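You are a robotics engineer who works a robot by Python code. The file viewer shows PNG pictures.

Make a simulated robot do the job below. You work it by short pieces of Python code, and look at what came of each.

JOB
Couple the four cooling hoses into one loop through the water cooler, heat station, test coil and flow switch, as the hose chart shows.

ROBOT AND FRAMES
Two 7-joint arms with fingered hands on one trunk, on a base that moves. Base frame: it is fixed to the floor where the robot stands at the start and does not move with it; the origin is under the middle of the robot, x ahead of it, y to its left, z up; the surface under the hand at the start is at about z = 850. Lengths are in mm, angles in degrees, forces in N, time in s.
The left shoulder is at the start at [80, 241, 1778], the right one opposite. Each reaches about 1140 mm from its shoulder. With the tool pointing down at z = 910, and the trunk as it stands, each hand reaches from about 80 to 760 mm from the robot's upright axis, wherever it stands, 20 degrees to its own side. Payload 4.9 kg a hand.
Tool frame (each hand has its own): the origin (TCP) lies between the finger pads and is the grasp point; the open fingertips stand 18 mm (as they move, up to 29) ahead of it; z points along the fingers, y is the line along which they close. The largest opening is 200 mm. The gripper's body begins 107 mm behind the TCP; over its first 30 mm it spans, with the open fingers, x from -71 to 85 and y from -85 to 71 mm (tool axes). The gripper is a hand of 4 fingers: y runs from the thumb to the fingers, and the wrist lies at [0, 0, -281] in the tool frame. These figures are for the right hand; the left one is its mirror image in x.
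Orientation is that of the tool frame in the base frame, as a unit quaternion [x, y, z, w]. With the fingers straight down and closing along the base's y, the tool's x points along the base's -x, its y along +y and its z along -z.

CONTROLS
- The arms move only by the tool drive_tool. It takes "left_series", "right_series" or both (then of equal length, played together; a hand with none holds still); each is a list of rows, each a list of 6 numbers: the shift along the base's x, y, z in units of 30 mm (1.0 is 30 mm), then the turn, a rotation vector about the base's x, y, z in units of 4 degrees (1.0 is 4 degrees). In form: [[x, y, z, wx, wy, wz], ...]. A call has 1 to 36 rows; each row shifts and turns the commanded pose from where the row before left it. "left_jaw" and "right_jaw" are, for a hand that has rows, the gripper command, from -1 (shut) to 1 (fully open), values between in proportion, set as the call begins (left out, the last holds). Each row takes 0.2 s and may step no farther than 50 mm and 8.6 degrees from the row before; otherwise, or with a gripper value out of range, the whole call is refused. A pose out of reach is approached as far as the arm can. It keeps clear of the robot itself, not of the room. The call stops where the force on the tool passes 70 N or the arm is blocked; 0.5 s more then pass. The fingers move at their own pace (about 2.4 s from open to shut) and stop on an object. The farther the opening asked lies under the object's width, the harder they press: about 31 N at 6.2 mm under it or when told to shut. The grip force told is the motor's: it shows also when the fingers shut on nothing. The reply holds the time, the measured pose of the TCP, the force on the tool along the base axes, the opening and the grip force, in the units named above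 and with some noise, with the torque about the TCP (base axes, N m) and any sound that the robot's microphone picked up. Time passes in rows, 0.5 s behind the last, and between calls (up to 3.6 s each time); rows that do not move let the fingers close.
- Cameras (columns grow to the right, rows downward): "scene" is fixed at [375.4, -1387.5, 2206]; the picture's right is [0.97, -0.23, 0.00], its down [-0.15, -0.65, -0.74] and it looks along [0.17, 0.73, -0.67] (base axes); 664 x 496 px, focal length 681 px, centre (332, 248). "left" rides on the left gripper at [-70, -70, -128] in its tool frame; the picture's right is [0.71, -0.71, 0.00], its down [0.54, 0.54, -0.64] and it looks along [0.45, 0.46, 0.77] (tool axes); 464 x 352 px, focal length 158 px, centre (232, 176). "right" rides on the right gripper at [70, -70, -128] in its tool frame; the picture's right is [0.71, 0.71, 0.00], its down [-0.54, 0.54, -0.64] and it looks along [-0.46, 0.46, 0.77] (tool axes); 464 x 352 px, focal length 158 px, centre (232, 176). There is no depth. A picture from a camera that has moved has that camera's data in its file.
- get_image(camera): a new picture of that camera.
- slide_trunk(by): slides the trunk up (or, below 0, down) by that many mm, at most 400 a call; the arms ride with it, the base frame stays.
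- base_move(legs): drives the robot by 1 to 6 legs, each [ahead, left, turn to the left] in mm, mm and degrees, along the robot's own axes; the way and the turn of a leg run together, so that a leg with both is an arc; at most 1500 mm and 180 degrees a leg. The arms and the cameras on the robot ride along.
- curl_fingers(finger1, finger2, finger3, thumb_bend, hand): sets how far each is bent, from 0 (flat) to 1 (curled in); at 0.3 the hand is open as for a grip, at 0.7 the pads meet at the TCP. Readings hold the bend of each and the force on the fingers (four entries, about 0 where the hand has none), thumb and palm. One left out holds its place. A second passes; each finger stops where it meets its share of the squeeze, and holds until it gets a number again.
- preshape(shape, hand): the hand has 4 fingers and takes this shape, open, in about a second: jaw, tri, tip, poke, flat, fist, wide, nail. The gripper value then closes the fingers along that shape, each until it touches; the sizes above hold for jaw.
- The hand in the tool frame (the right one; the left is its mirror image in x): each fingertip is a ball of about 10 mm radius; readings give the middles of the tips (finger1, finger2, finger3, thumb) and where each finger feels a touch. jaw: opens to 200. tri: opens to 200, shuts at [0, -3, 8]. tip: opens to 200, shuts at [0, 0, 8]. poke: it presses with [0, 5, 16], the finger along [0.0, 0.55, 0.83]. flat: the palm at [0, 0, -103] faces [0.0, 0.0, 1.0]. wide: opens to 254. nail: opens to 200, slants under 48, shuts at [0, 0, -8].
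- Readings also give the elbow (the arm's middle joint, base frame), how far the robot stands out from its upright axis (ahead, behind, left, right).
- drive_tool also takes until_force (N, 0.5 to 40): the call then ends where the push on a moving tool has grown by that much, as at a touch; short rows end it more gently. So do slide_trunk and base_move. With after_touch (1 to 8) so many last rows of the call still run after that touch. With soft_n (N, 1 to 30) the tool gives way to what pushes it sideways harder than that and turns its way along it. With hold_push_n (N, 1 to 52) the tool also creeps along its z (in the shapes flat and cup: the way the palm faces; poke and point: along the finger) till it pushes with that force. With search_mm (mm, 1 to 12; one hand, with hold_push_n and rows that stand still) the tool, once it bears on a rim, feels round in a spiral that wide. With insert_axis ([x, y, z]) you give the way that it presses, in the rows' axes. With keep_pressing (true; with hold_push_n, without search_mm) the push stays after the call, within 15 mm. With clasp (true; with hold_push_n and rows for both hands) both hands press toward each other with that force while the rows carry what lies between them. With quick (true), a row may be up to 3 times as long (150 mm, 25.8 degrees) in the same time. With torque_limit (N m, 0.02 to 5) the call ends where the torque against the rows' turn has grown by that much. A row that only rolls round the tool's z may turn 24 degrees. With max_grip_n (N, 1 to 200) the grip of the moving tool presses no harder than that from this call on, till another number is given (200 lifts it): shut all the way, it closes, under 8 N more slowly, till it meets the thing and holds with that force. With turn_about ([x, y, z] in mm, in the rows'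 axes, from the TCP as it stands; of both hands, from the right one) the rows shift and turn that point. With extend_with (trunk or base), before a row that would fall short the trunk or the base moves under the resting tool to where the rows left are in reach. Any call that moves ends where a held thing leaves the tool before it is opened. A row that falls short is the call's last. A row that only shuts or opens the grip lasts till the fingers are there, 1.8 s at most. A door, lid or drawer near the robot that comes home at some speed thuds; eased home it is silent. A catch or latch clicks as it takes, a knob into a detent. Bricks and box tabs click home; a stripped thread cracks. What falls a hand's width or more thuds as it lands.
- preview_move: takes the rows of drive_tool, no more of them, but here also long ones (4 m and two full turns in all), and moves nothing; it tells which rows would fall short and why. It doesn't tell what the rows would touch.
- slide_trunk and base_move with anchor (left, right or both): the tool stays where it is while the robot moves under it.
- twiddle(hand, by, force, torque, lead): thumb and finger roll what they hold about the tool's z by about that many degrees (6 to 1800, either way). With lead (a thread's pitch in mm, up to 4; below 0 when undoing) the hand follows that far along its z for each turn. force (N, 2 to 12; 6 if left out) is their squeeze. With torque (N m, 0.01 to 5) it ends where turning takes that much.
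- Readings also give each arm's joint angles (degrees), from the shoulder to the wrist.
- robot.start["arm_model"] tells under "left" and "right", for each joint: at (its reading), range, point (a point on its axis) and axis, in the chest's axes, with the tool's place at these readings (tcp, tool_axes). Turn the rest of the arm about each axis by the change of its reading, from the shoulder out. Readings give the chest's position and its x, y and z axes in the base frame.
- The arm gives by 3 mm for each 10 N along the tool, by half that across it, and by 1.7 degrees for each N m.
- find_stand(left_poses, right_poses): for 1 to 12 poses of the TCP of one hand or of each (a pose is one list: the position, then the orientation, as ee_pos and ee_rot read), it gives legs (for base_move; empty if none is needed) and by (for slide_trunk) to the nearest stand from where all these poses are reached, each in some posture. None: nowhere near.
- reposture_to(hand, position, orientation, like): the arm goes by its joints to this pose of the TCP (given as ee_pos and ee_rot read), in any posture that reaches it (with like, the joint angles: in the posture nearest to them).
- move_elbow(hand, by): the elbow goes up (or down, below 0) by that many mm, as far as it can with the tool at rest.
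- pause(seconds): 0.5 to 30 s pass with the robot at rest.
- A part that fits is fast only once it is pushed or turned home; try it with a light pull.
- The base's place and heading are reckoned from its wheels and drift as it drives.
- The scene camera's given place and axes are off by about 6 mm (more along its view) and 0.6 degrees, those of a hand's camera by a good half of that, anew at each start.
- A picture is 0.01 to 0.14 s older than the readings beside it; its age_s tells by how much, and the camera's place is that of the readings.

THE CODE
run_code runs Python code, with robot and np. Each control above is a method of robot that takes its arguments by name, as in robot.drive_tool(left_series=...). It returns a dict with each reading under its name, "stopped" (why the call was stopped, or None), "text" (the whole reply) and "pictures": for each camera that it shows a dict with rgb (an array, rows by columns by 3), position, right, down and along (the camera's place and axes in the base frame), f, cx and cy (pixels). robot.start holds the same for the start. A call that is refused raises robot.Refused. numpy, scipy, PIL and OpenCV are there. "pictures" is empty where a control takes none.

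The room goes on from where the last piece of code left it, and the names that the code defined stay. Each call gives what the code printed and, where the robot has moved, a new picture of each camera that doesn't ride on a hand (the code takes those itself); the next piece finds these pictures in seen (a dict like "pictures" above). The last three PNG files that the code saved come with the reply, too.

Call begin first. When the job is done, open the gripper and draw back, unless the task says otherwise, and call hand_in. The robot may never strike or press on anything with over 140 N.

Request:
begin()

```text
The code runs in /workdir/runs/start0.
t: 0.0
left_ee_pos: [677.7, 396.8, 1278.0]
left_ee_rot: [0.0, 1.0, -0.001, -0.001]
left_ft_force: [-0.9, 0.8, 0.6]
left_ft_torque: [0.01, 0.0, -0.01]
left_gripper_width: 199.6
left_finger_force: 0.0
left_shape: jaw
left_bend: [0.3, 0.3, 0.3, 0.3]
left_finger forces: [0.0, 0.0, 0.1, 0.0, 0.1, 0.0]
left_fingertips: [[-110.1, 0.1, 8.6], [-0.7, 110.5, 8.3], [110.5, -0.4, 8.4], [0.9, -110.0, 8.2]]
left_joint angles: [46.6, 32.5, -45.4, 94.1, 25.1, -115.7, 95.5]
left_elbow: [281.9, 414.5, 1417.7]
right_ee_pos: [568.3, -147.0, 1307.5]
right_ee_rot: [-0.001, 1.0, 0.0, -0.001]
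right_ft_force: [-0.2, -0.4, -0.4]
right_ft_torque: [0.01, 0.01, 0.01]
right_gripper_width: 200.0
right_finger_force: 0.0
right_shape: jaw
right_bend: [0.3, 0.3, 0.3, 0.3]
right_finger forces: [0.0, 0.0, 0.0, 0.0, 0.1, 0.1]
right_fingertips: [[108.8, -0.1, 8.5], [0.5, 109.2, 8.6], [-108.9, -0.5, 7.9], [0.4, -110.3, 8.4]]
right_joint angles: [-69.4, 70.7, 102.4, 116.3, -67.1, -87.9, -139.4]
right_elbow: [263.2, 136.5, 1620.5]
trunk travel left (down, up): [-796.0, 44.0]
robot x, y, heading: [-0.0, -1.5, 0.2]
stands out: [798.0, 300.0, 517.0, 338.0]
chest position: [7.8, 4.0, 1778.2]
chest axes: [[1.0, 0.0, -0.0041], [0.0, 1.0, -0.0021], [0.0041, 0.0021, 1.0]]
at 0 s; pictures: scene
```

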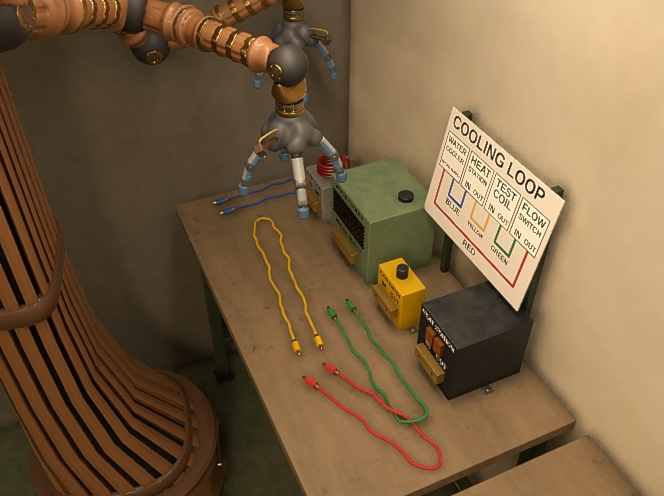

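```python
from PIL import Image
import os, json
print(robot.start.keys())
print(robot.start['arm_model'])
def save(pic, name, scale=1, crop=None):
    im = Image.fromarray(np.asarray(pic['rgb']).astype(np.uint8))
    if crop: im = im.crop(crop)
    if scale!=1: im = im.resize((int(im.width*scale), int(im.height*scale)), Image.LANCZOS)
    im.save(name)
P={}
for c in ['scene','left','right']:
    r = robot.get_image(camera=c)
    P[c]=r['pictures'][c]
    print(c,{k:v for k,v in P[c].items() if k!='rgb'})
save(P['scene'],'s.png',2.5)
save(P['left'],'l.png',2.5)
save(P['right'],'r.png',2.5)
```

```text
dict_keys(['stopped', 'text', 't', 'left_ee_pos', 'left_ee_rot', 'left_ft_force', 'left_ft_torque', 'left_gripper_width', 'left_finger_force', 'left_shape', 'left_bend', 'left_finger forces', 'left_fingertips', 'left_joint angles', 'left_elbow', 'right_ee_pos', 'right_ee_rot', 'right_ft_force', 'right_ft_torque', 'right_gripper_width', 'right_finger_force', 'right_shape', 'right_bend', 'right_finger forces', 'right_fingertips', 'right_joint angles', 'right_elbow', 'trunk travel left (down, up)', 'robot x, y, heading', 'stands out', 'chest position', 'chest axes', 'pictures', 'arm_model'])
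{'left': {'at': [46.65, 32.48, -45.42, 94.08, 25.06, -115.68, 95.46], 'range': [[-107.0, 107.0], [-66.0, 124.0], [-147.0, 147.0], [2.0, 147.0], [-164.0, 164.0], [-115.0, 115.0], [-172.0, 172.0]], 'point': [[72.3, 236.9, 111.3], [72.7, 237.1, 1.0], [122.7, 289.8, -111.9], [277.3, 410.1, -359.5], [413.5, 414.6, -335.0], [664.5, 390.2, -211.7], [665.0, 390.4, -281.7]], 'axis': [[-0.0041, -0.0021, 1.0], [0.7271, -0.6865, 0.0015], [-0.3721, -0.3923, 0.8412], [0.0994, -0.9179, -0.3841], [-0.894, 0.0871, -0.4395], [-0.095, -0.9955, -0.0039], [-0.0072, -0.0033, 1.0]], 'slides': [False, False, False, False, False, False, False], 'tcp': [666.5, 391.1, -492.4], 'tool_axes': [[-1.0, -0.0002, -0.0072], [-0.0002, 1.0, 0.0033], [0.0072, 0.0033, -1.0]]}, 'right': {'at': [-69.44, 70.7, 102.35, 116.26, -67.12, -87.94, -139.41], 'range': [[-107.0, 107.0], [-66.0, 124.0], [-147.0, 147.0], [2.0, 147.0], [-164.0, 164.0], [-115.0, 115.0], [-172.0, 172.0]], 'point': [[72.3, -245.0, 110.2], [72.7, -244.7, -0.1], [117.4, -126.1, -44.0], [258.4, 133.8, -154.7], [373.1, 59.1, -175.0], [556.0, -153.7, -184.4], [556.5, -153.4, -254.4]], 'axis': [[0.0041, 0.0021, -1.0], [0.9363, -0.3512, 0.0031], [0.3328, 0.8844, -0.3273], [-0.3099, -0.2252, -0.9237], [0.6515, -0.7579, -0.0338], [-0.7585, -0.6517, -0.0075], [0.007, 0.0033, -1.0]], 'slides': [False, False, False, False, False, False, False], 'tcp': [558.0, -152.7, -465.1], 'tool_axes': [[-1.0, -0.0014, -0.007], [-0.0014, 1.0, 0.0033], [0.007, 0.0033, -1.0]]}}
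scene {'position': array([  375.4, -1387.5,  2206. ]), 'right': array([ 0.9737, -0.2279,  0.    ]), 'down': array([-0.152 , -0.6495, -0.745 ]), 'along': array([ 0.1698,  0.7254, -0.6671]), 'f': 681.4, 'cx': 332.0, 'cy': 248.0, 'age_s': 0.096}
left {'position': array([ 748.3,  327.9, 1405.9]), 'right': array([-7.075e-01, -7.067e-01,  5.000e-04]), 'down': array([-0.5409,  0.5419,  0.6432]), 'along': array([-0.4548,  0.4549, -0.7656]), 'f': 157.7, 'cx': 232.0, 'cy': 176.0, 'age_s': 0.039}
right {'position': array([ 498.5, -218. , 1437.2]), 'right': array([-0.7089,  0.7053,  0.0012]), 'down': array([0.5416, 0.5431, 0.6416]), 'along': array([ 0.4519,  0.4555, -0.767 ]), 'f': 157.7, 'cx': 232.0, 'cy': 176.0, 'age_s': 0.025}
at 0 s; pictures: s.png, l.png, r.png
```

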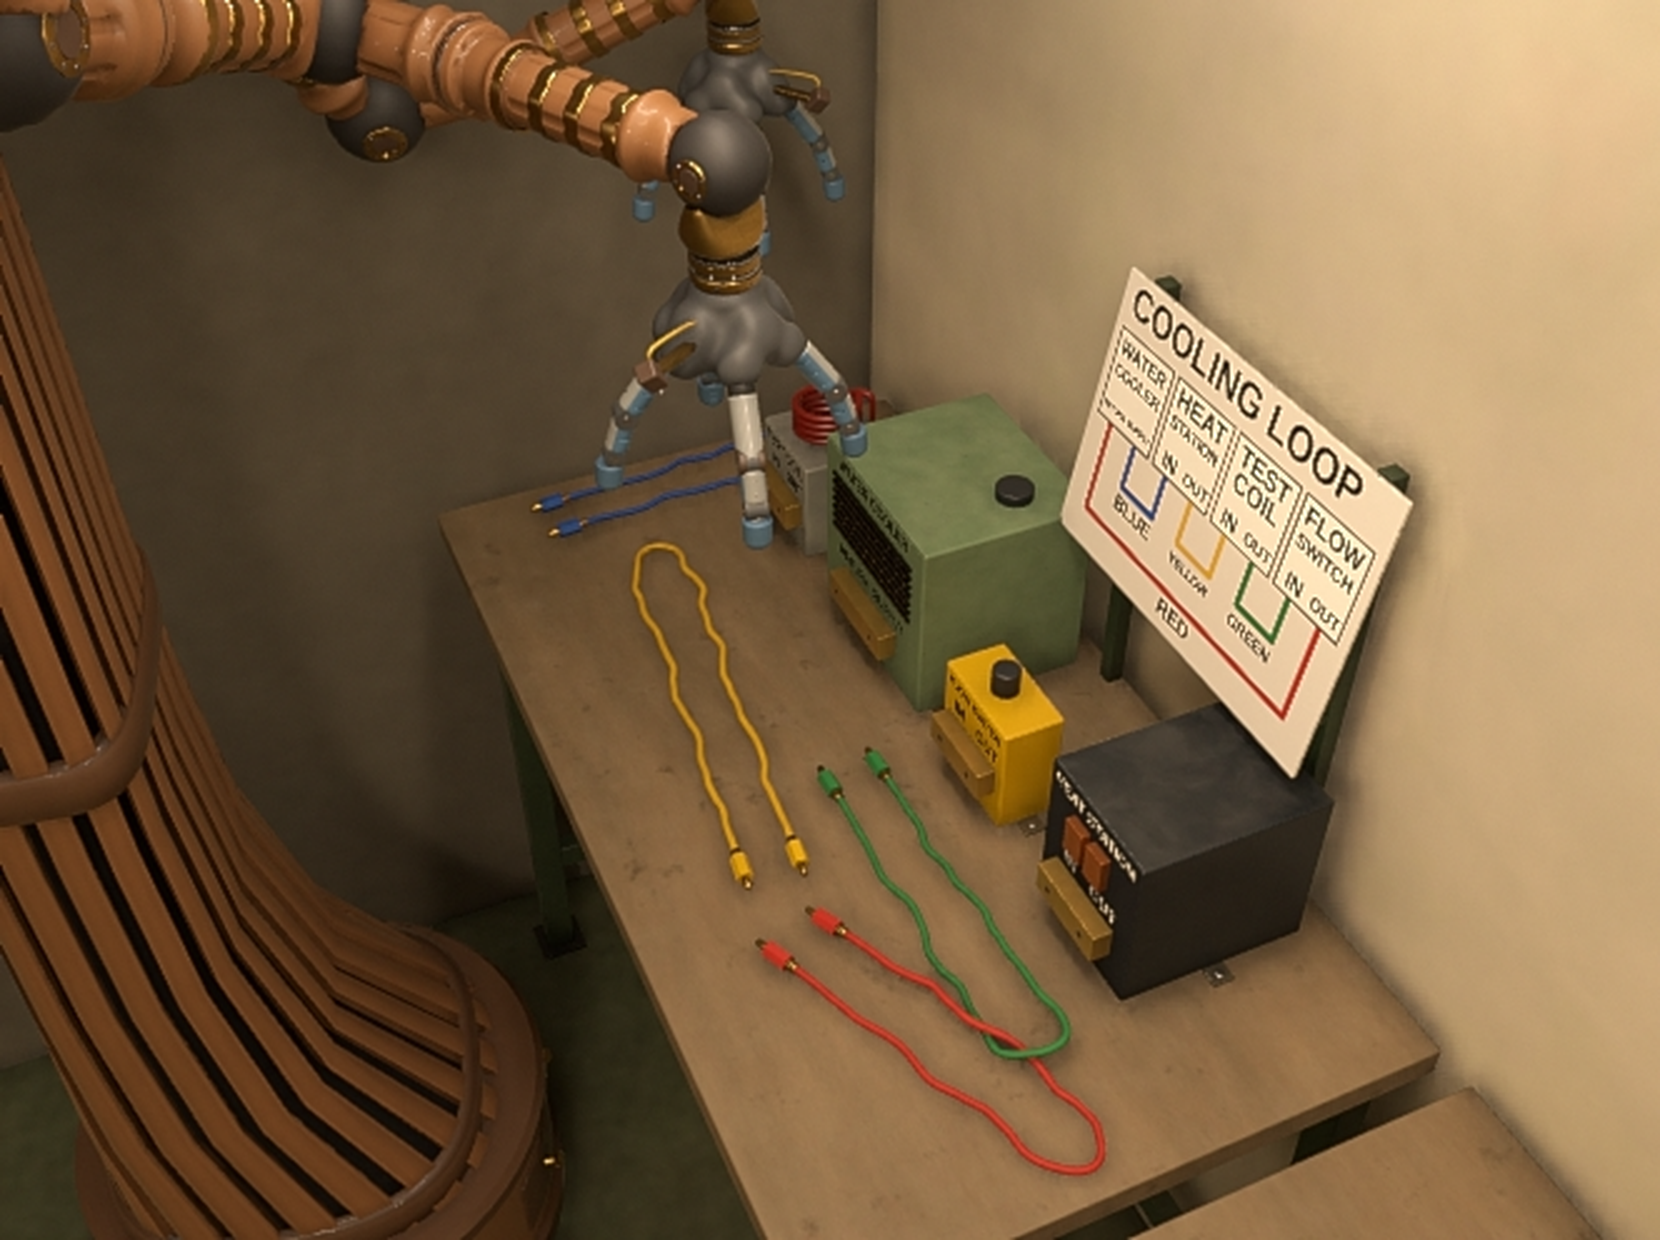

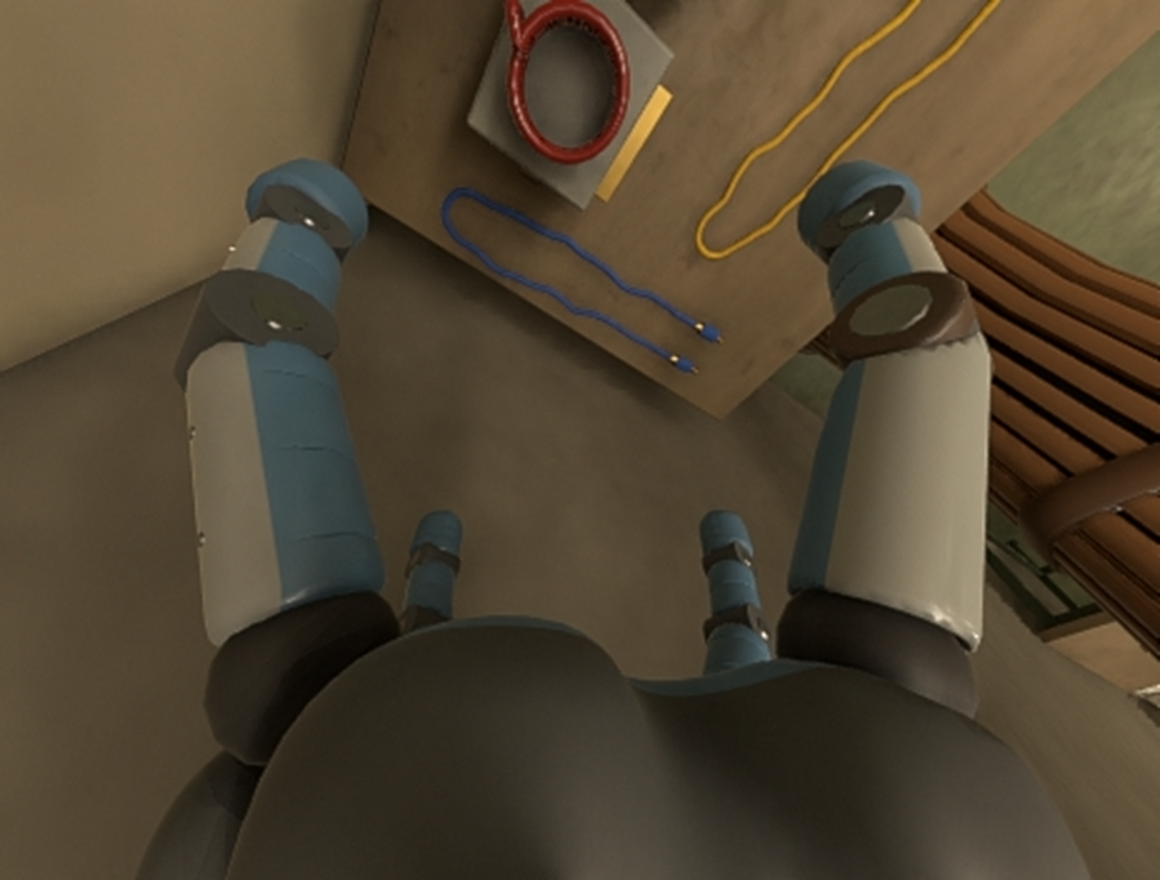

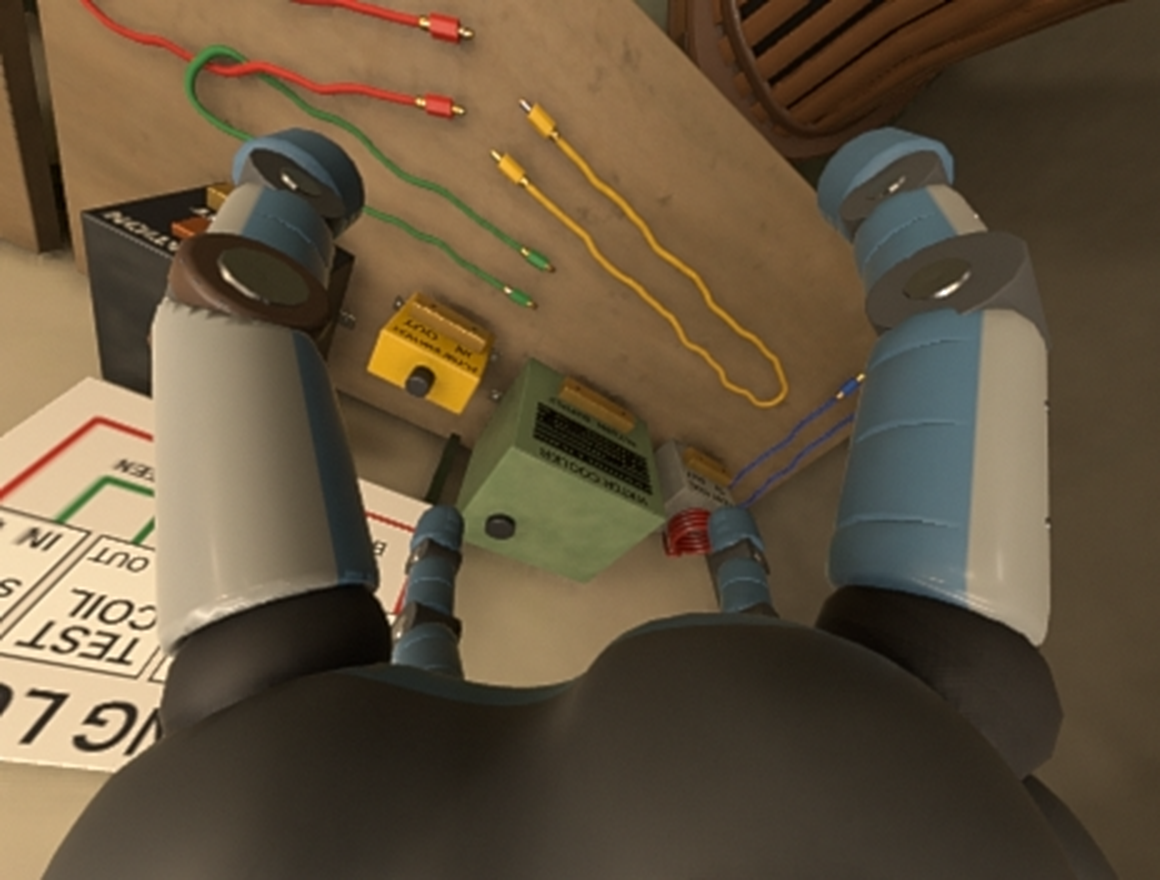

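```python
from scipy.spatial.transform import Rotation as Rot
import cv2
np.set_printoptions(precision=2, suppress=True, linewidth=160)
def ray(pic,u,v):
    d = np.array(pic['along'])+np.array(pic['right'])*(u-pic['cx'])/pic['f']+np.array(pic['down'])*(v-pic['cy'])/pic['f']
    return np.array(pic['position'],float), d/np.linalg.norm(d)
def onz(pic,u,v,z=850):
    o,d=ray(pic,u,v); return o+d*(z-o[2])/d[2]
def onplane(pic,u,v,p,n):
    o,d=ray(pic,u,v); n=np.array(n,float); return o+d*((np.array(p)-o)@n)/(d@n)
def proj(pic,p):
    q=np.array(p,float)-np.array(pic['position']); z=q@np.array(pic['along'])
    return np.array([pic['cx']+pic['f']*(q@np.array(pic['right']))/z, pic['cy']+pic['f']*(q@np.array(pic['down']))/z])
def tri(obs):
    A=np.zeros((3,3));b=np.zeros(3)
    for pic,u,v in obs:
        o,d=ray(pic,u,v);M=np.eye(3)-np.outer(d,d);A+=M;b+=M@o
    p=np.linalg.solve(A,b)
    return p,[np.round(proj(pic,p)-np.array([u,v]),1) for pic,u,v in obs]
S=P['scene']
pts={'tab NL':(440,515),'tab far R':(1438,1052),'tab near':(760,1230),'blue1':(552,502),'blue2':(567,528),'y1':(741,868),'y2':(797,853),'g1':(829,782),'g2':(877,764),'r1':(775,952),'r2':(824,921),
'yloop':(657,546),'gloop':(1030,1053),'rloop':(1075,1170),'cool br':(921,710),'flow br':(1000,826),'heat br':(1122,999),'heat back':(1298,928),'coil br':(806,555)}
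for k,(u,v) in pts.items(): print(k,onz(S,u/2.5,v/2.5,855))
R0=P['right']
for k,a,b in [('y1',(741,868),(540,119)),('y2',(797,853),(510,167)),('r2',(824,921),(438,106)),('r1',(775,952),(443,27)),('g1',(829,782),(538,260)),('g2',(877,764),(520,297))]:
    print(k,tri([(S,a[0]/2.5,a[1]/2.5),(R0,b[0]/2.5,b[1]/2.5)]))
save(S,'s.png',6,(410,90,580,320))
save(S,'s2.png',6,(290,140,480,410))
```

```text
tab NL [280.25 390.71 855.  ]
tab far R [1131.02 -630.98  855.  ]
tab near [ 484.42 -661.    855.  ]
blue1 [422.43 385.13 855.  ]
blue2 [435.06 327.29 855.  ]
y1 [ 544.02 -267.85  855.  ]
y2 [ 604.05 -261.41  855.  ]
g1 [ 658.75 -172.31  855.  ]
g2 [ 715.55 -158.39  855.  ]
r1 [ 556.25 -379.32  855.  ]
r2 [ 611.37 -353.3   855.  ]
yloop [540.39 265.78 855.  ]
gloop [ 762.63 -545.87  855.  ]
rloop [ 763.54 -668.68  855.  ]
cool br [784.23 -89.18 855.  ]
flow br [ 818.94 -273.94  855.  ]
heat br [ 866.72 -508.57  855.  ]
heat back [1065.93 -468.59  855.  ]
coil br [717.83 206.17 855.  ]
y1 (array([ 542.46, -245.85,  828.53]), [array([-1.8,  0.3]), array([-1.1,  1.4])])
y2 (array([ 604.22, -240.99,  829.85]), [array([-1.5,  0.4]), array([-0.8,  1.1])])
r2 (array([ 613.99, -337.1 ,  833.61]), [array([-0.4,  0.1]), array([-0.2,  0.4])])
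r1 (array([ 555.67, -367.24,  838.7 ]), [array([-1.1,  0.2]), array([-0.6,  1. ])])
g1 (array([ 664.11, -140.57,  818.98]), [array([-0.7,  0.3]), array([-0.3,  0.5])])
g2 (array([ 724.49, -124.12,  817.03]), [array([-0.2,  0.1]), array([-0.1,  0.1])])
at 0 s; pictures: s.png, s2.png
```

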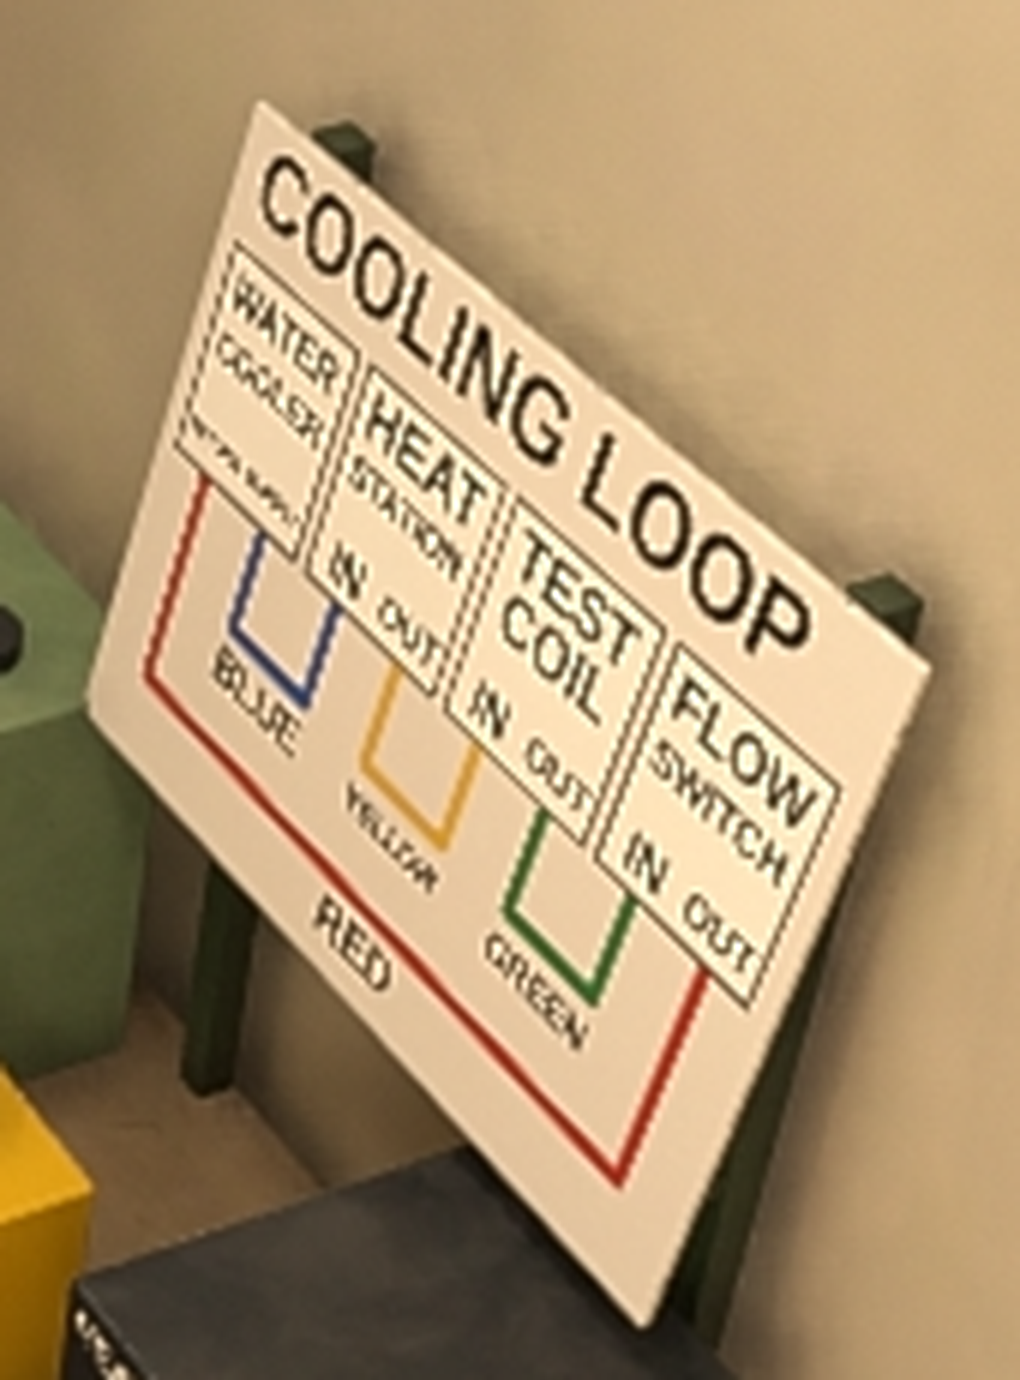

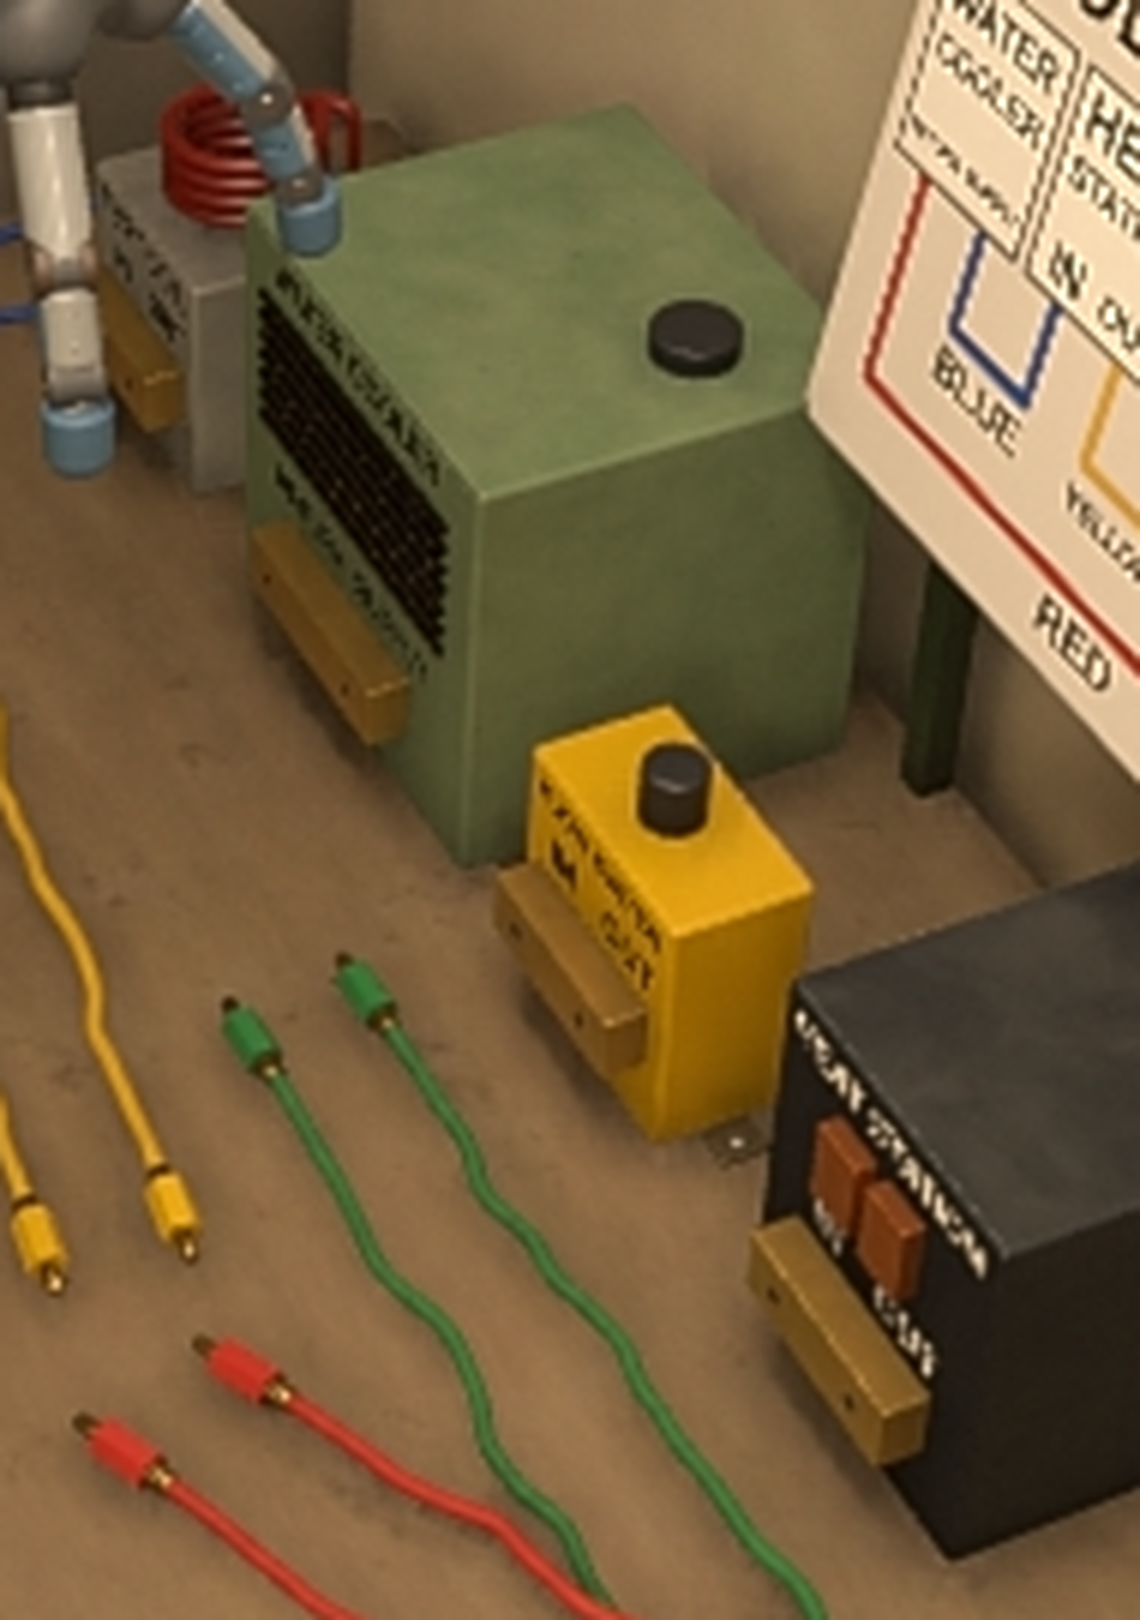

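```python
def pic(c): return robot.get_image(camera=c)['pictures'][c]
def show(r,h,keys=('ee_pos','ee_rot','ft_force','ft_torque','gripper_width','finger_force','bend','fingertips')):
    print('t',r.get('t'),'stopped',r.get('stopped'))
    for k in keys: print('  ',k,r.get(h+'_'+k))
ims=[]
def grab_crop():
    p=pic('scene'); return Image.fromarray(p['rgb']).crop((200,80,380,240)).resize((540,480),Image.LANCZOS)
r=robot.preshape(shape='tip',hand='right'); print(r['text']); ims.append(grab_crop())
r=robot.drive_tool(right_series=[[0]*6]*8,right_jaw=-0.7); show(r,'right'); ims.append(grab_crop()); pr=pic('right')
r=robot.preshape(shape='nail',hand='right'); show(r,'right'); 
r=robot.drive_tool(right_series=[[0]*6]*8,right_jaw=-0.7); show(r,'right'); ims.append(grab_crop()); pr2=pic('right')
W=Image.new('RGB',(540*3,480))
for i,m in enumerate(ims): W.paste(m,(540*i,0))
W.save('a.png'); save(pr,'r.png',2); save(pr2,'r2.png',2)
```

```text
t: 0.9
left_ee_pos: [677.7, 396.5, 1277.8]
left_ee_rot: [0.0, 1.0, -0.001, -0.001]
left_ft_force: [-0.2, 0.7, -1.1]
left_ft_torque: [0.0, 0.01, 0.0]
left_gripper_width: 199.6
left_finger_force: 0.1
left_shape: jaw
left_bend: [0.3, 0.3, 0.3, 0.3]
left_finger forces: [0.0, 0.0, 0.0, 0.0, 0.1, 0.0]
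left_fingertips: [[-110.1, 0.1, 8.6], [-0.7, 110.5, 8.3], [110.5, -0.4, 8.4], [0.9, -110.0, 8.2]]
left_joint angles: [46.6, 32.5, -45.4, 94.0, 25.1, -115.7, 95.5]
left_elbow: [281.9, 414.5, 1417.7]
right_ee_pos: [568.4, -146.8, 1307.3]
right_ee_rot: [-0.001, 1.0, 0.0, -0.001]
right_ft_force: [0.3, 0.5, 0.3]
right_ft_torque: [0.03, -0.03, 0.02]
right_gripper_width: 200.0
right_finger_force: 0.0
right_shape: tip
right_bend: [0.0, 0.3, 0.0, 0.3]
right_finger forces: [0.0, 0.0, 0.0, 0.1, 0.0, 0.0]
right_fingertips: [[143.5, 0.4, -11.2], [0.5, 109.2, 8.6], [-144.5, 0.8, -11.3], [0.4, -110.3, 8.4]]
right_joint angles: [-69.5, 70.7, 102.3, 116.2, -67.2, -87.9, -139.3]
right_elbow: [264.1, 139.2, 1618.6]
trunk travel left (down, up): [-796.0, 44.0]
robot x, y, heading: [-0.0, -1.5, 0.2]
stands out: [798.0, 300.0, 517.0, 338.0]
chest position: [7.7, 4.1, 1778.2]
chest axes: [[1.0, 0.0, -0.0041], [0.0, 1.0, -0.0022], [0.0041, 0.0022, 1.0]]
t 6.4 stopped None
   ee_pos [566.1, -148.6, 1309.9]
   ee_rot [-0.001, 1.0, 0.0, -0.001]
   ft_force [-0.1, 0.4, 0.4]
   ft_torque [-0.04, -0.06, 0.0]
   gripper_width 30.3
   finger_force 0.1
   bend [0.0, 0.64, 0.0, 0.64]
   fingertips [[143.5, 0.2, -10.8], [-0.3, 23.8, 8.7], [-142.9, 0.2, -11.6], [0.7, -25.1, 8.9]]
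t 7.3 stopped None
   ee_pos [566.2, -148.6, 1309.9]
   ee_rot [-0.001, 1.0, 0.0, -0.001]
   ft_force [-0.2, 0.6, 0.5]
   ft_torque [0.03, -0.03, 0.01]
   gripper_width 187.1
   finger_force 0.0
   bend [0.0, 0.31, 0.0, 0.32]
   fingertips [[143.5, 0.2, -10.8], [0.4, 107.8, 7.1], [-142.9, 0.2, -11.6], [0.3, -107.4, 9.3]]
t 11.9 stopped None
   ee_pos [566.2, -148.5, 1309.9]
   ee_rot [-0.001, 1.0, 0.0, -0.001]
   ft_force [0.1, -0.3, -0.7]
   ft_torque [0.04, 0.0, -0.04]
   gripper_width 30.1
   finger_force 0.0
   bend [0.0, 0.7, 0.0, 0.59]
   fingertips [[145.6, -0.1, -13.7], [0.0, 24.2, -8.0], [-145.5, -0.3, -13.1], [0.1, -24.5, -7.7]]
at 12 s; pictures: scene, a.png, r.png, r2.png
```

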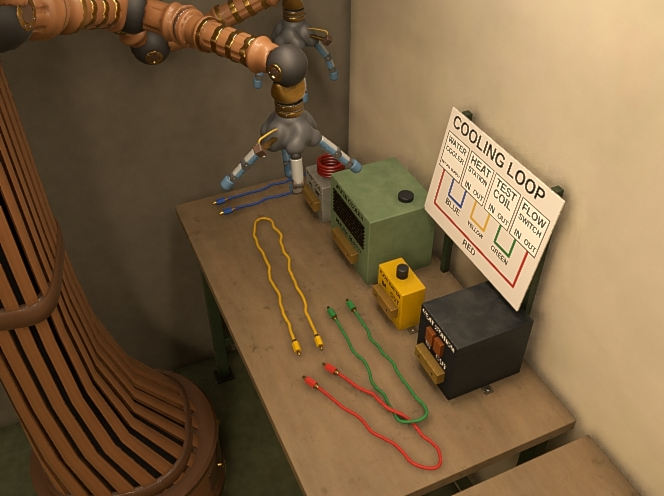

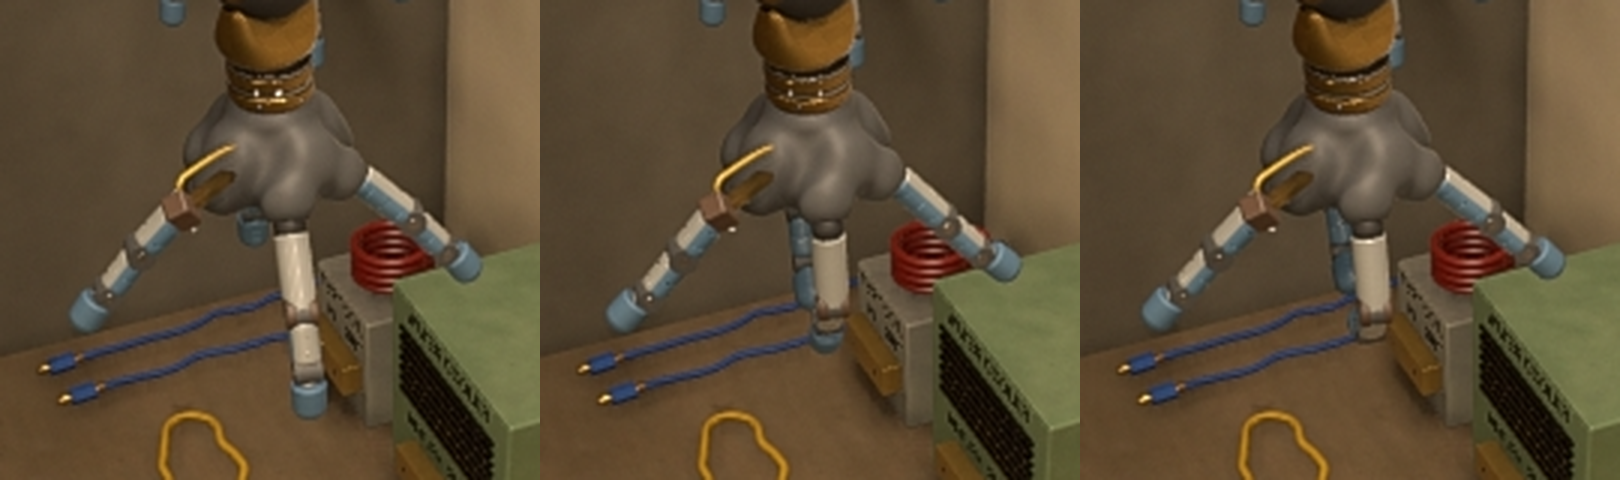

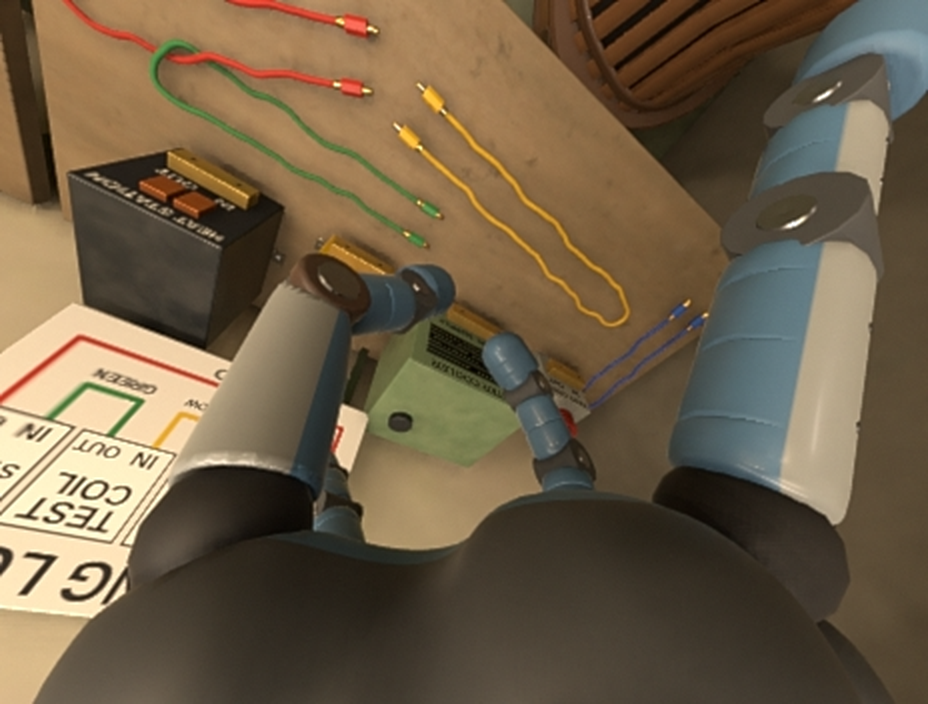

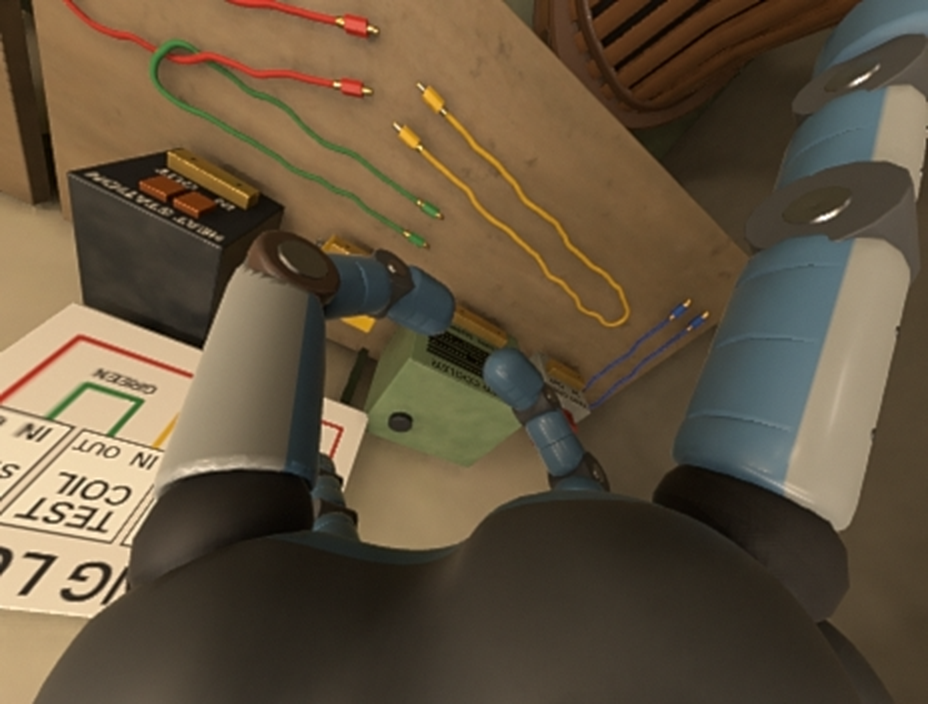

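```python
ims=[]
r=robot.preshape(shape='tip',hand='right')
r=robot.drive_tool(right_series=[[0]*6]*8,right_jaw=-0.6); show(r,'right')
r=robot.curl_fingers(finger1=1.0,finger3=1.0,hand='right'); show(r,'right'); 
r=robot.pause(seconds=2); show(r,'right'); print(r['right_shape'],r['right_finger forces']); ims.append(grab_crop()); pr=pic('right')
r=robot.curl_fingers(finger2=0.66,thumb_bend=0.66,hand='right'); show(r,'right'); ims.append(grab_crop()); pr2=pic('right')
W=Image.new('RGB',(540*3,480))
for i,m in enumerate(ims): W.paste(m,(540*i,0))
W.save('a.png'); save(pr,'r.png',2); save(pr2,'r2.png',2)
```

```text
t 17.4 stopped None
   ee_pos [566.2, -148.5, 1309.9]
   ee_rot [-0.001, 1.0, 0.0, -0.001]
   ft_force [-0.9, 0.2, 0.0]
   ft_torque [0.0, -0.02, 0.01]
   gripper_width 40.7
   finger_force 0.0
   bend [0.0, 0.62, 0.0, 0.62]
   fingertips [[145.6, -0.1, -13.7], [0.1, 28.8, 8.3], [-143.0, 0.2, -10.2], [0.1, -30.1, 8.0]]
t 18.7 stopped None
   ee_pos [566.2, -148.5, 1309.9]
   ee_rot [-0.001, 1.0, 0.0, -0.001]
   ft_force [0.0, -1.0, -0.1]
   ft_torque [-0.02, -0.02, 0.02]
   gripper_width 90.4
   finger_force 0.0
   bend [0.33, 0.62, 0.32, 0.62]
   fingertips [[100.6, 0.1, 11.6], [0.1, 28.8, 8.3], [-102.3, -0.1, 13.8], [0.1, -30.1, 8.0]]
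t 20.7 stopped None
   ee_pos [566.2, -148.5, 1309.9]
   ee_rot [-0.001, 1.0, 0.0, -0.001]
   ft_force [-0.3, 0.2, 1.1]
   ft_torque [0.01, 0.0, 0.01]
   gripper_width 18.0
   finger_force 0.1
   bend [0.74, 0.62, 0.73, 0.62]
   fingertips [[6.5, -0.1, -5.5], [0.1, 28.8, 8.3], [-5.8, -0.5, -0.1], [0.1, -30.1, 8.0]]
fingers [0.1, 0.0, 0.1, 0.1, 0.0, 0.1]
t 22.0 stopped None
   ee_pos [566.2, -148.5, 1309.9]
   ee_rot [-0.001, 1.0, 0.0, -0.001]
   ft_force [0.8, 0.4, -0.3]
   ft_torque [0.03, 0.0, 0.0]
   gripper_width 9.9
   finger_force 0.1
   bend [0.75, 0.66, 0.74, 0.66]
   fingertips [[7.1, 0.3, -6.0], [-0.5, 19.9, 8.1], [-5.7, 0.1, -1.6], [-0.9, -19.8, 8.0]]
at 22 s; pictures: scene, a.png, r.png, r2.png
```

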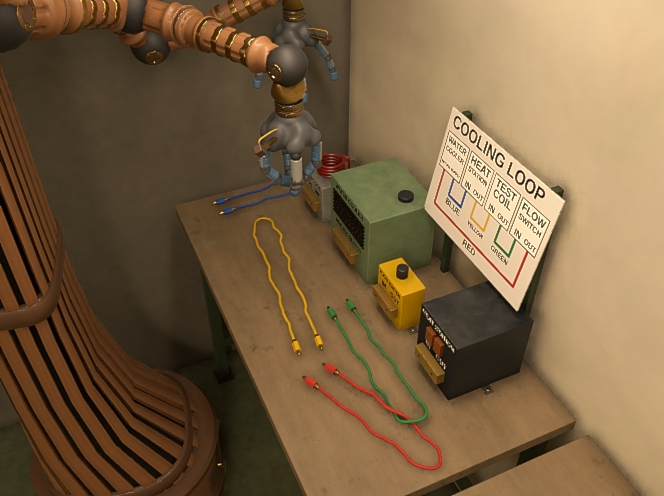

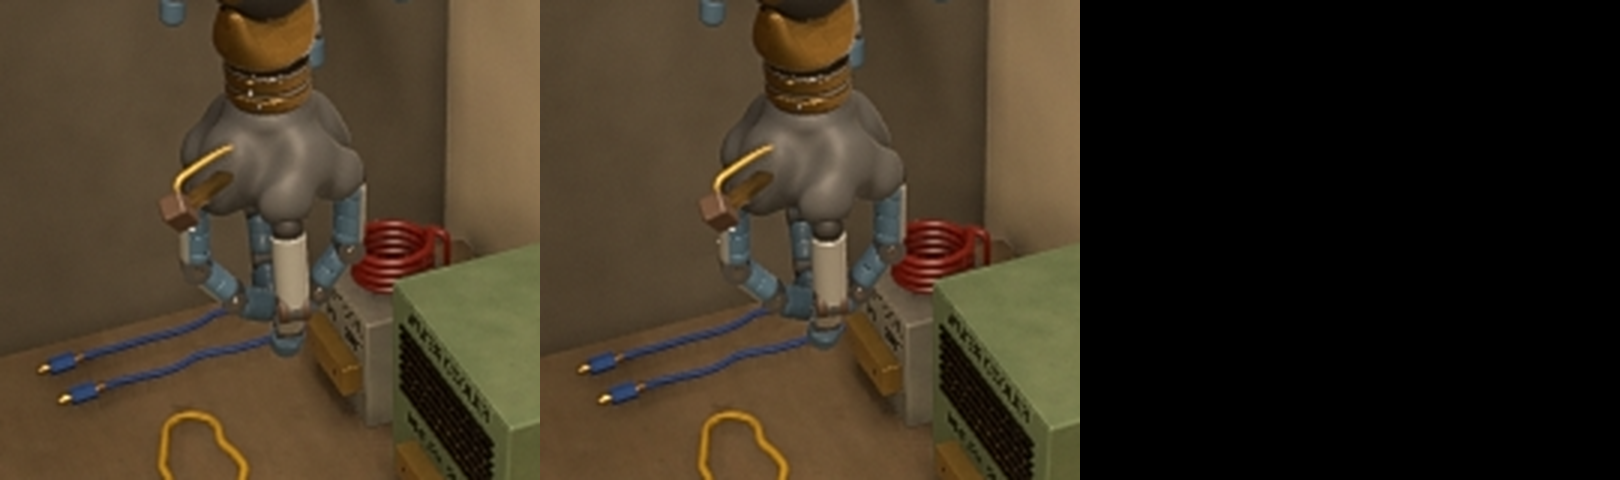

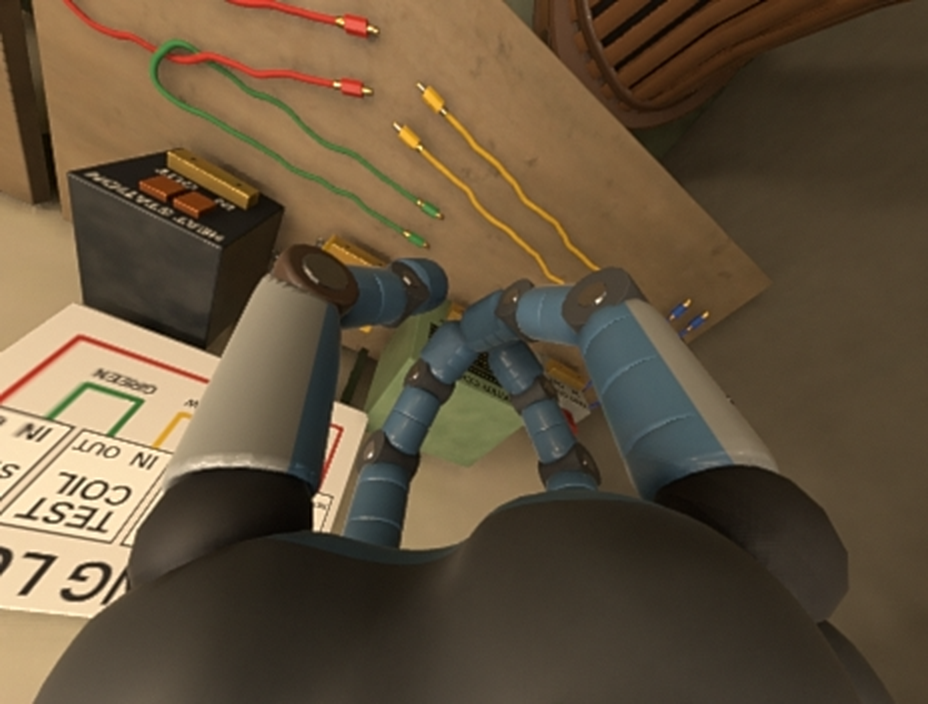

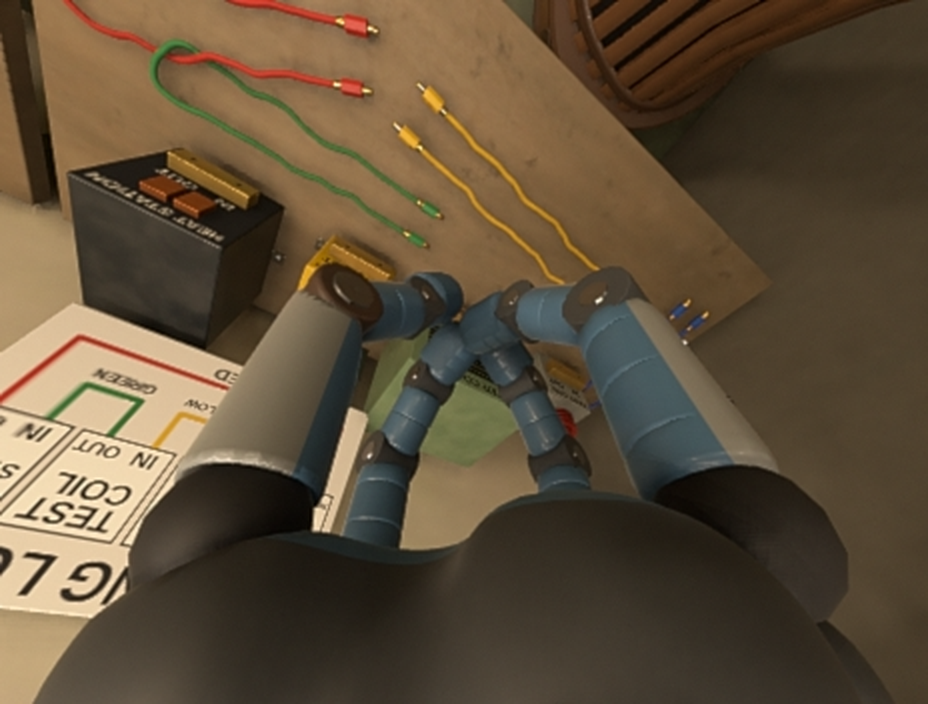

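```python
ims=[]
r=robot.curl_fingers(finger1=0.45,finger2=0.5,thumb_bend=0.5,finger3=0.6,hand='right'); r=robot.pause(seconds=1.5); show(r,'right',('bend','fingertips'))
for b in (0.7,0.8,0.9,1.0):
    r=robot.curl_fingers(finger3=b,hand='right'); r=robot.pause(seconds=1); show(r,'right',('bend','fingertips','finger forces'))
ims.append(grab_crop()); pr=pic('right')
for b in (0.6,0.7,0.8,0.9,1.0):
    r=robot.curl_fingers(finger1=b,hand='right'); r=robot.pause(seconds=1); show(r,'right',('bend','fingertips','finger forces'))
ims.append(grab_crop()); pr2=pic('right')
W=Image.new('RGB',(540*3,480))
for i,m in enumerate(ims): W.paste(m,(540*i,0))
W.save('a.png'); save(pr,'r.png',2); save(pr2,'r2.png',2)
```

```text
t 24.8 stopped None
   bend [0.45, 0.5, 0.6, 0.5]
   fingertips [[72.2, 0.5, 8.7], [0.3, 59.9, 7.2], [-33.5, -0.2, 7.2], [0.0, -59.8, 7.6]]
t 26.9 stopped None
   bend [0.45, 0.5, 0.7, 0.5]
   fingertips [[72.2, 0.5, 8.7], [0.3, 59.9, 7.2], [-9.9, 0.0, 8.3], [0.0, -59.8, 7.6]]
   finger forces [0.0, 0.0, 0.0, 0.1, 0.1, 0.0]
t 29.2 stopped None
   bend [0.45, 0.5, 0.8, 0.5]
   fingertips [[72.2, 0.5, 8.7], [0.3, 59.9, 7.2], [9.8, -0.2, -10.0], [0.0, -59.8, 7.6]]
   finger forces [0.0, 0.1, 0.1, 0.0, 0.0, 0.0]
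t 31.4 stopped None
   bend [0.45, 0.5, 0.9, 0.5]
   fingertips [[72.2, 0.5, 8.7], [0.3, 59.9, 7.2], [22.2, 0.3, -32.1], [0.0, -59.8, 7.6]]
   finger forces [0.0, 0.0, 0.0, 0.0, 0.0, 0.0]
t 33.5 stopped None
   bend [0.45, 0.5, 1.0, 0.5]
   fingertips [[72.2, 0.5, 8.7], [0.3, 59.9, 7.2], [25.7, 0.2, -58.2], [0.0, -59.8, 7.6]]
   finger forces [0.1, 0.0, 0.0, 0.1, 0.0, 0.1]
t 35.7 stopped None
   bend [0.6, 0.5, 1.0, 0.5]
   fingertips [[35.1, -0.3, 7.4], [0.3, 59.9, 7.2], [25.7, 0.2, -58.2], [0.0, -59.8, 7.6]]
   finger forces [0.0, 0.1, 0.0, 0.0, 0.0, 0.0]
t 38.0 stopped None
   bend [0.7, 0.5, 1.0, 0.5]
   fingertips [[9.2, -0.2, 8.3], [0.3, 59.9, 7.2], [25.7, 0.2, -58.2], [0.0, -59.8, 7.6]]
   finger forces [0.1, 0.0, 0.0, 0.0, 0.0, 0.1]
t 40.2 stopped None
   bend [0.8, 0.5, 1.0, 0.5]
   fingertips [[-8.9, 0.2, -10.1], [0.3, 59.9, 7.2], [24.6, -0.4, -58.1], [0.0, -59.8, 7.6]]
   finger forces [0.0, 0.1, 0.0, 0.0, 0.1, 0.0]
t 42.3 stopped None
   bend [0.87, 0.5, 1.0, 0.5]
   fingertips [[-17.8, -0.5, -26.7], [0.3, 59.9, 7.2], [24.3, -0.4, -58.6], [0.0, -59.8, 7.6]]
   finger forces [0.0, 0.0, 0.0, 0.1, 0.1, 0.1]
t 44.4 stopped None
   bend [0.88, 0.5, 1.0, 0.5]
   fingertips [[-17.1, 0.0, -29.4], [0.3, 59.9, 7.2], [26.1, 0.8, -61.1], [0.0, -59.8, 7.6]]
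   finger forces [0.1, 0.1, 0.0, 0.1, 0.0, 0.0]
at 44 s; pictures: scene, a.png, r.png, r2.png
```

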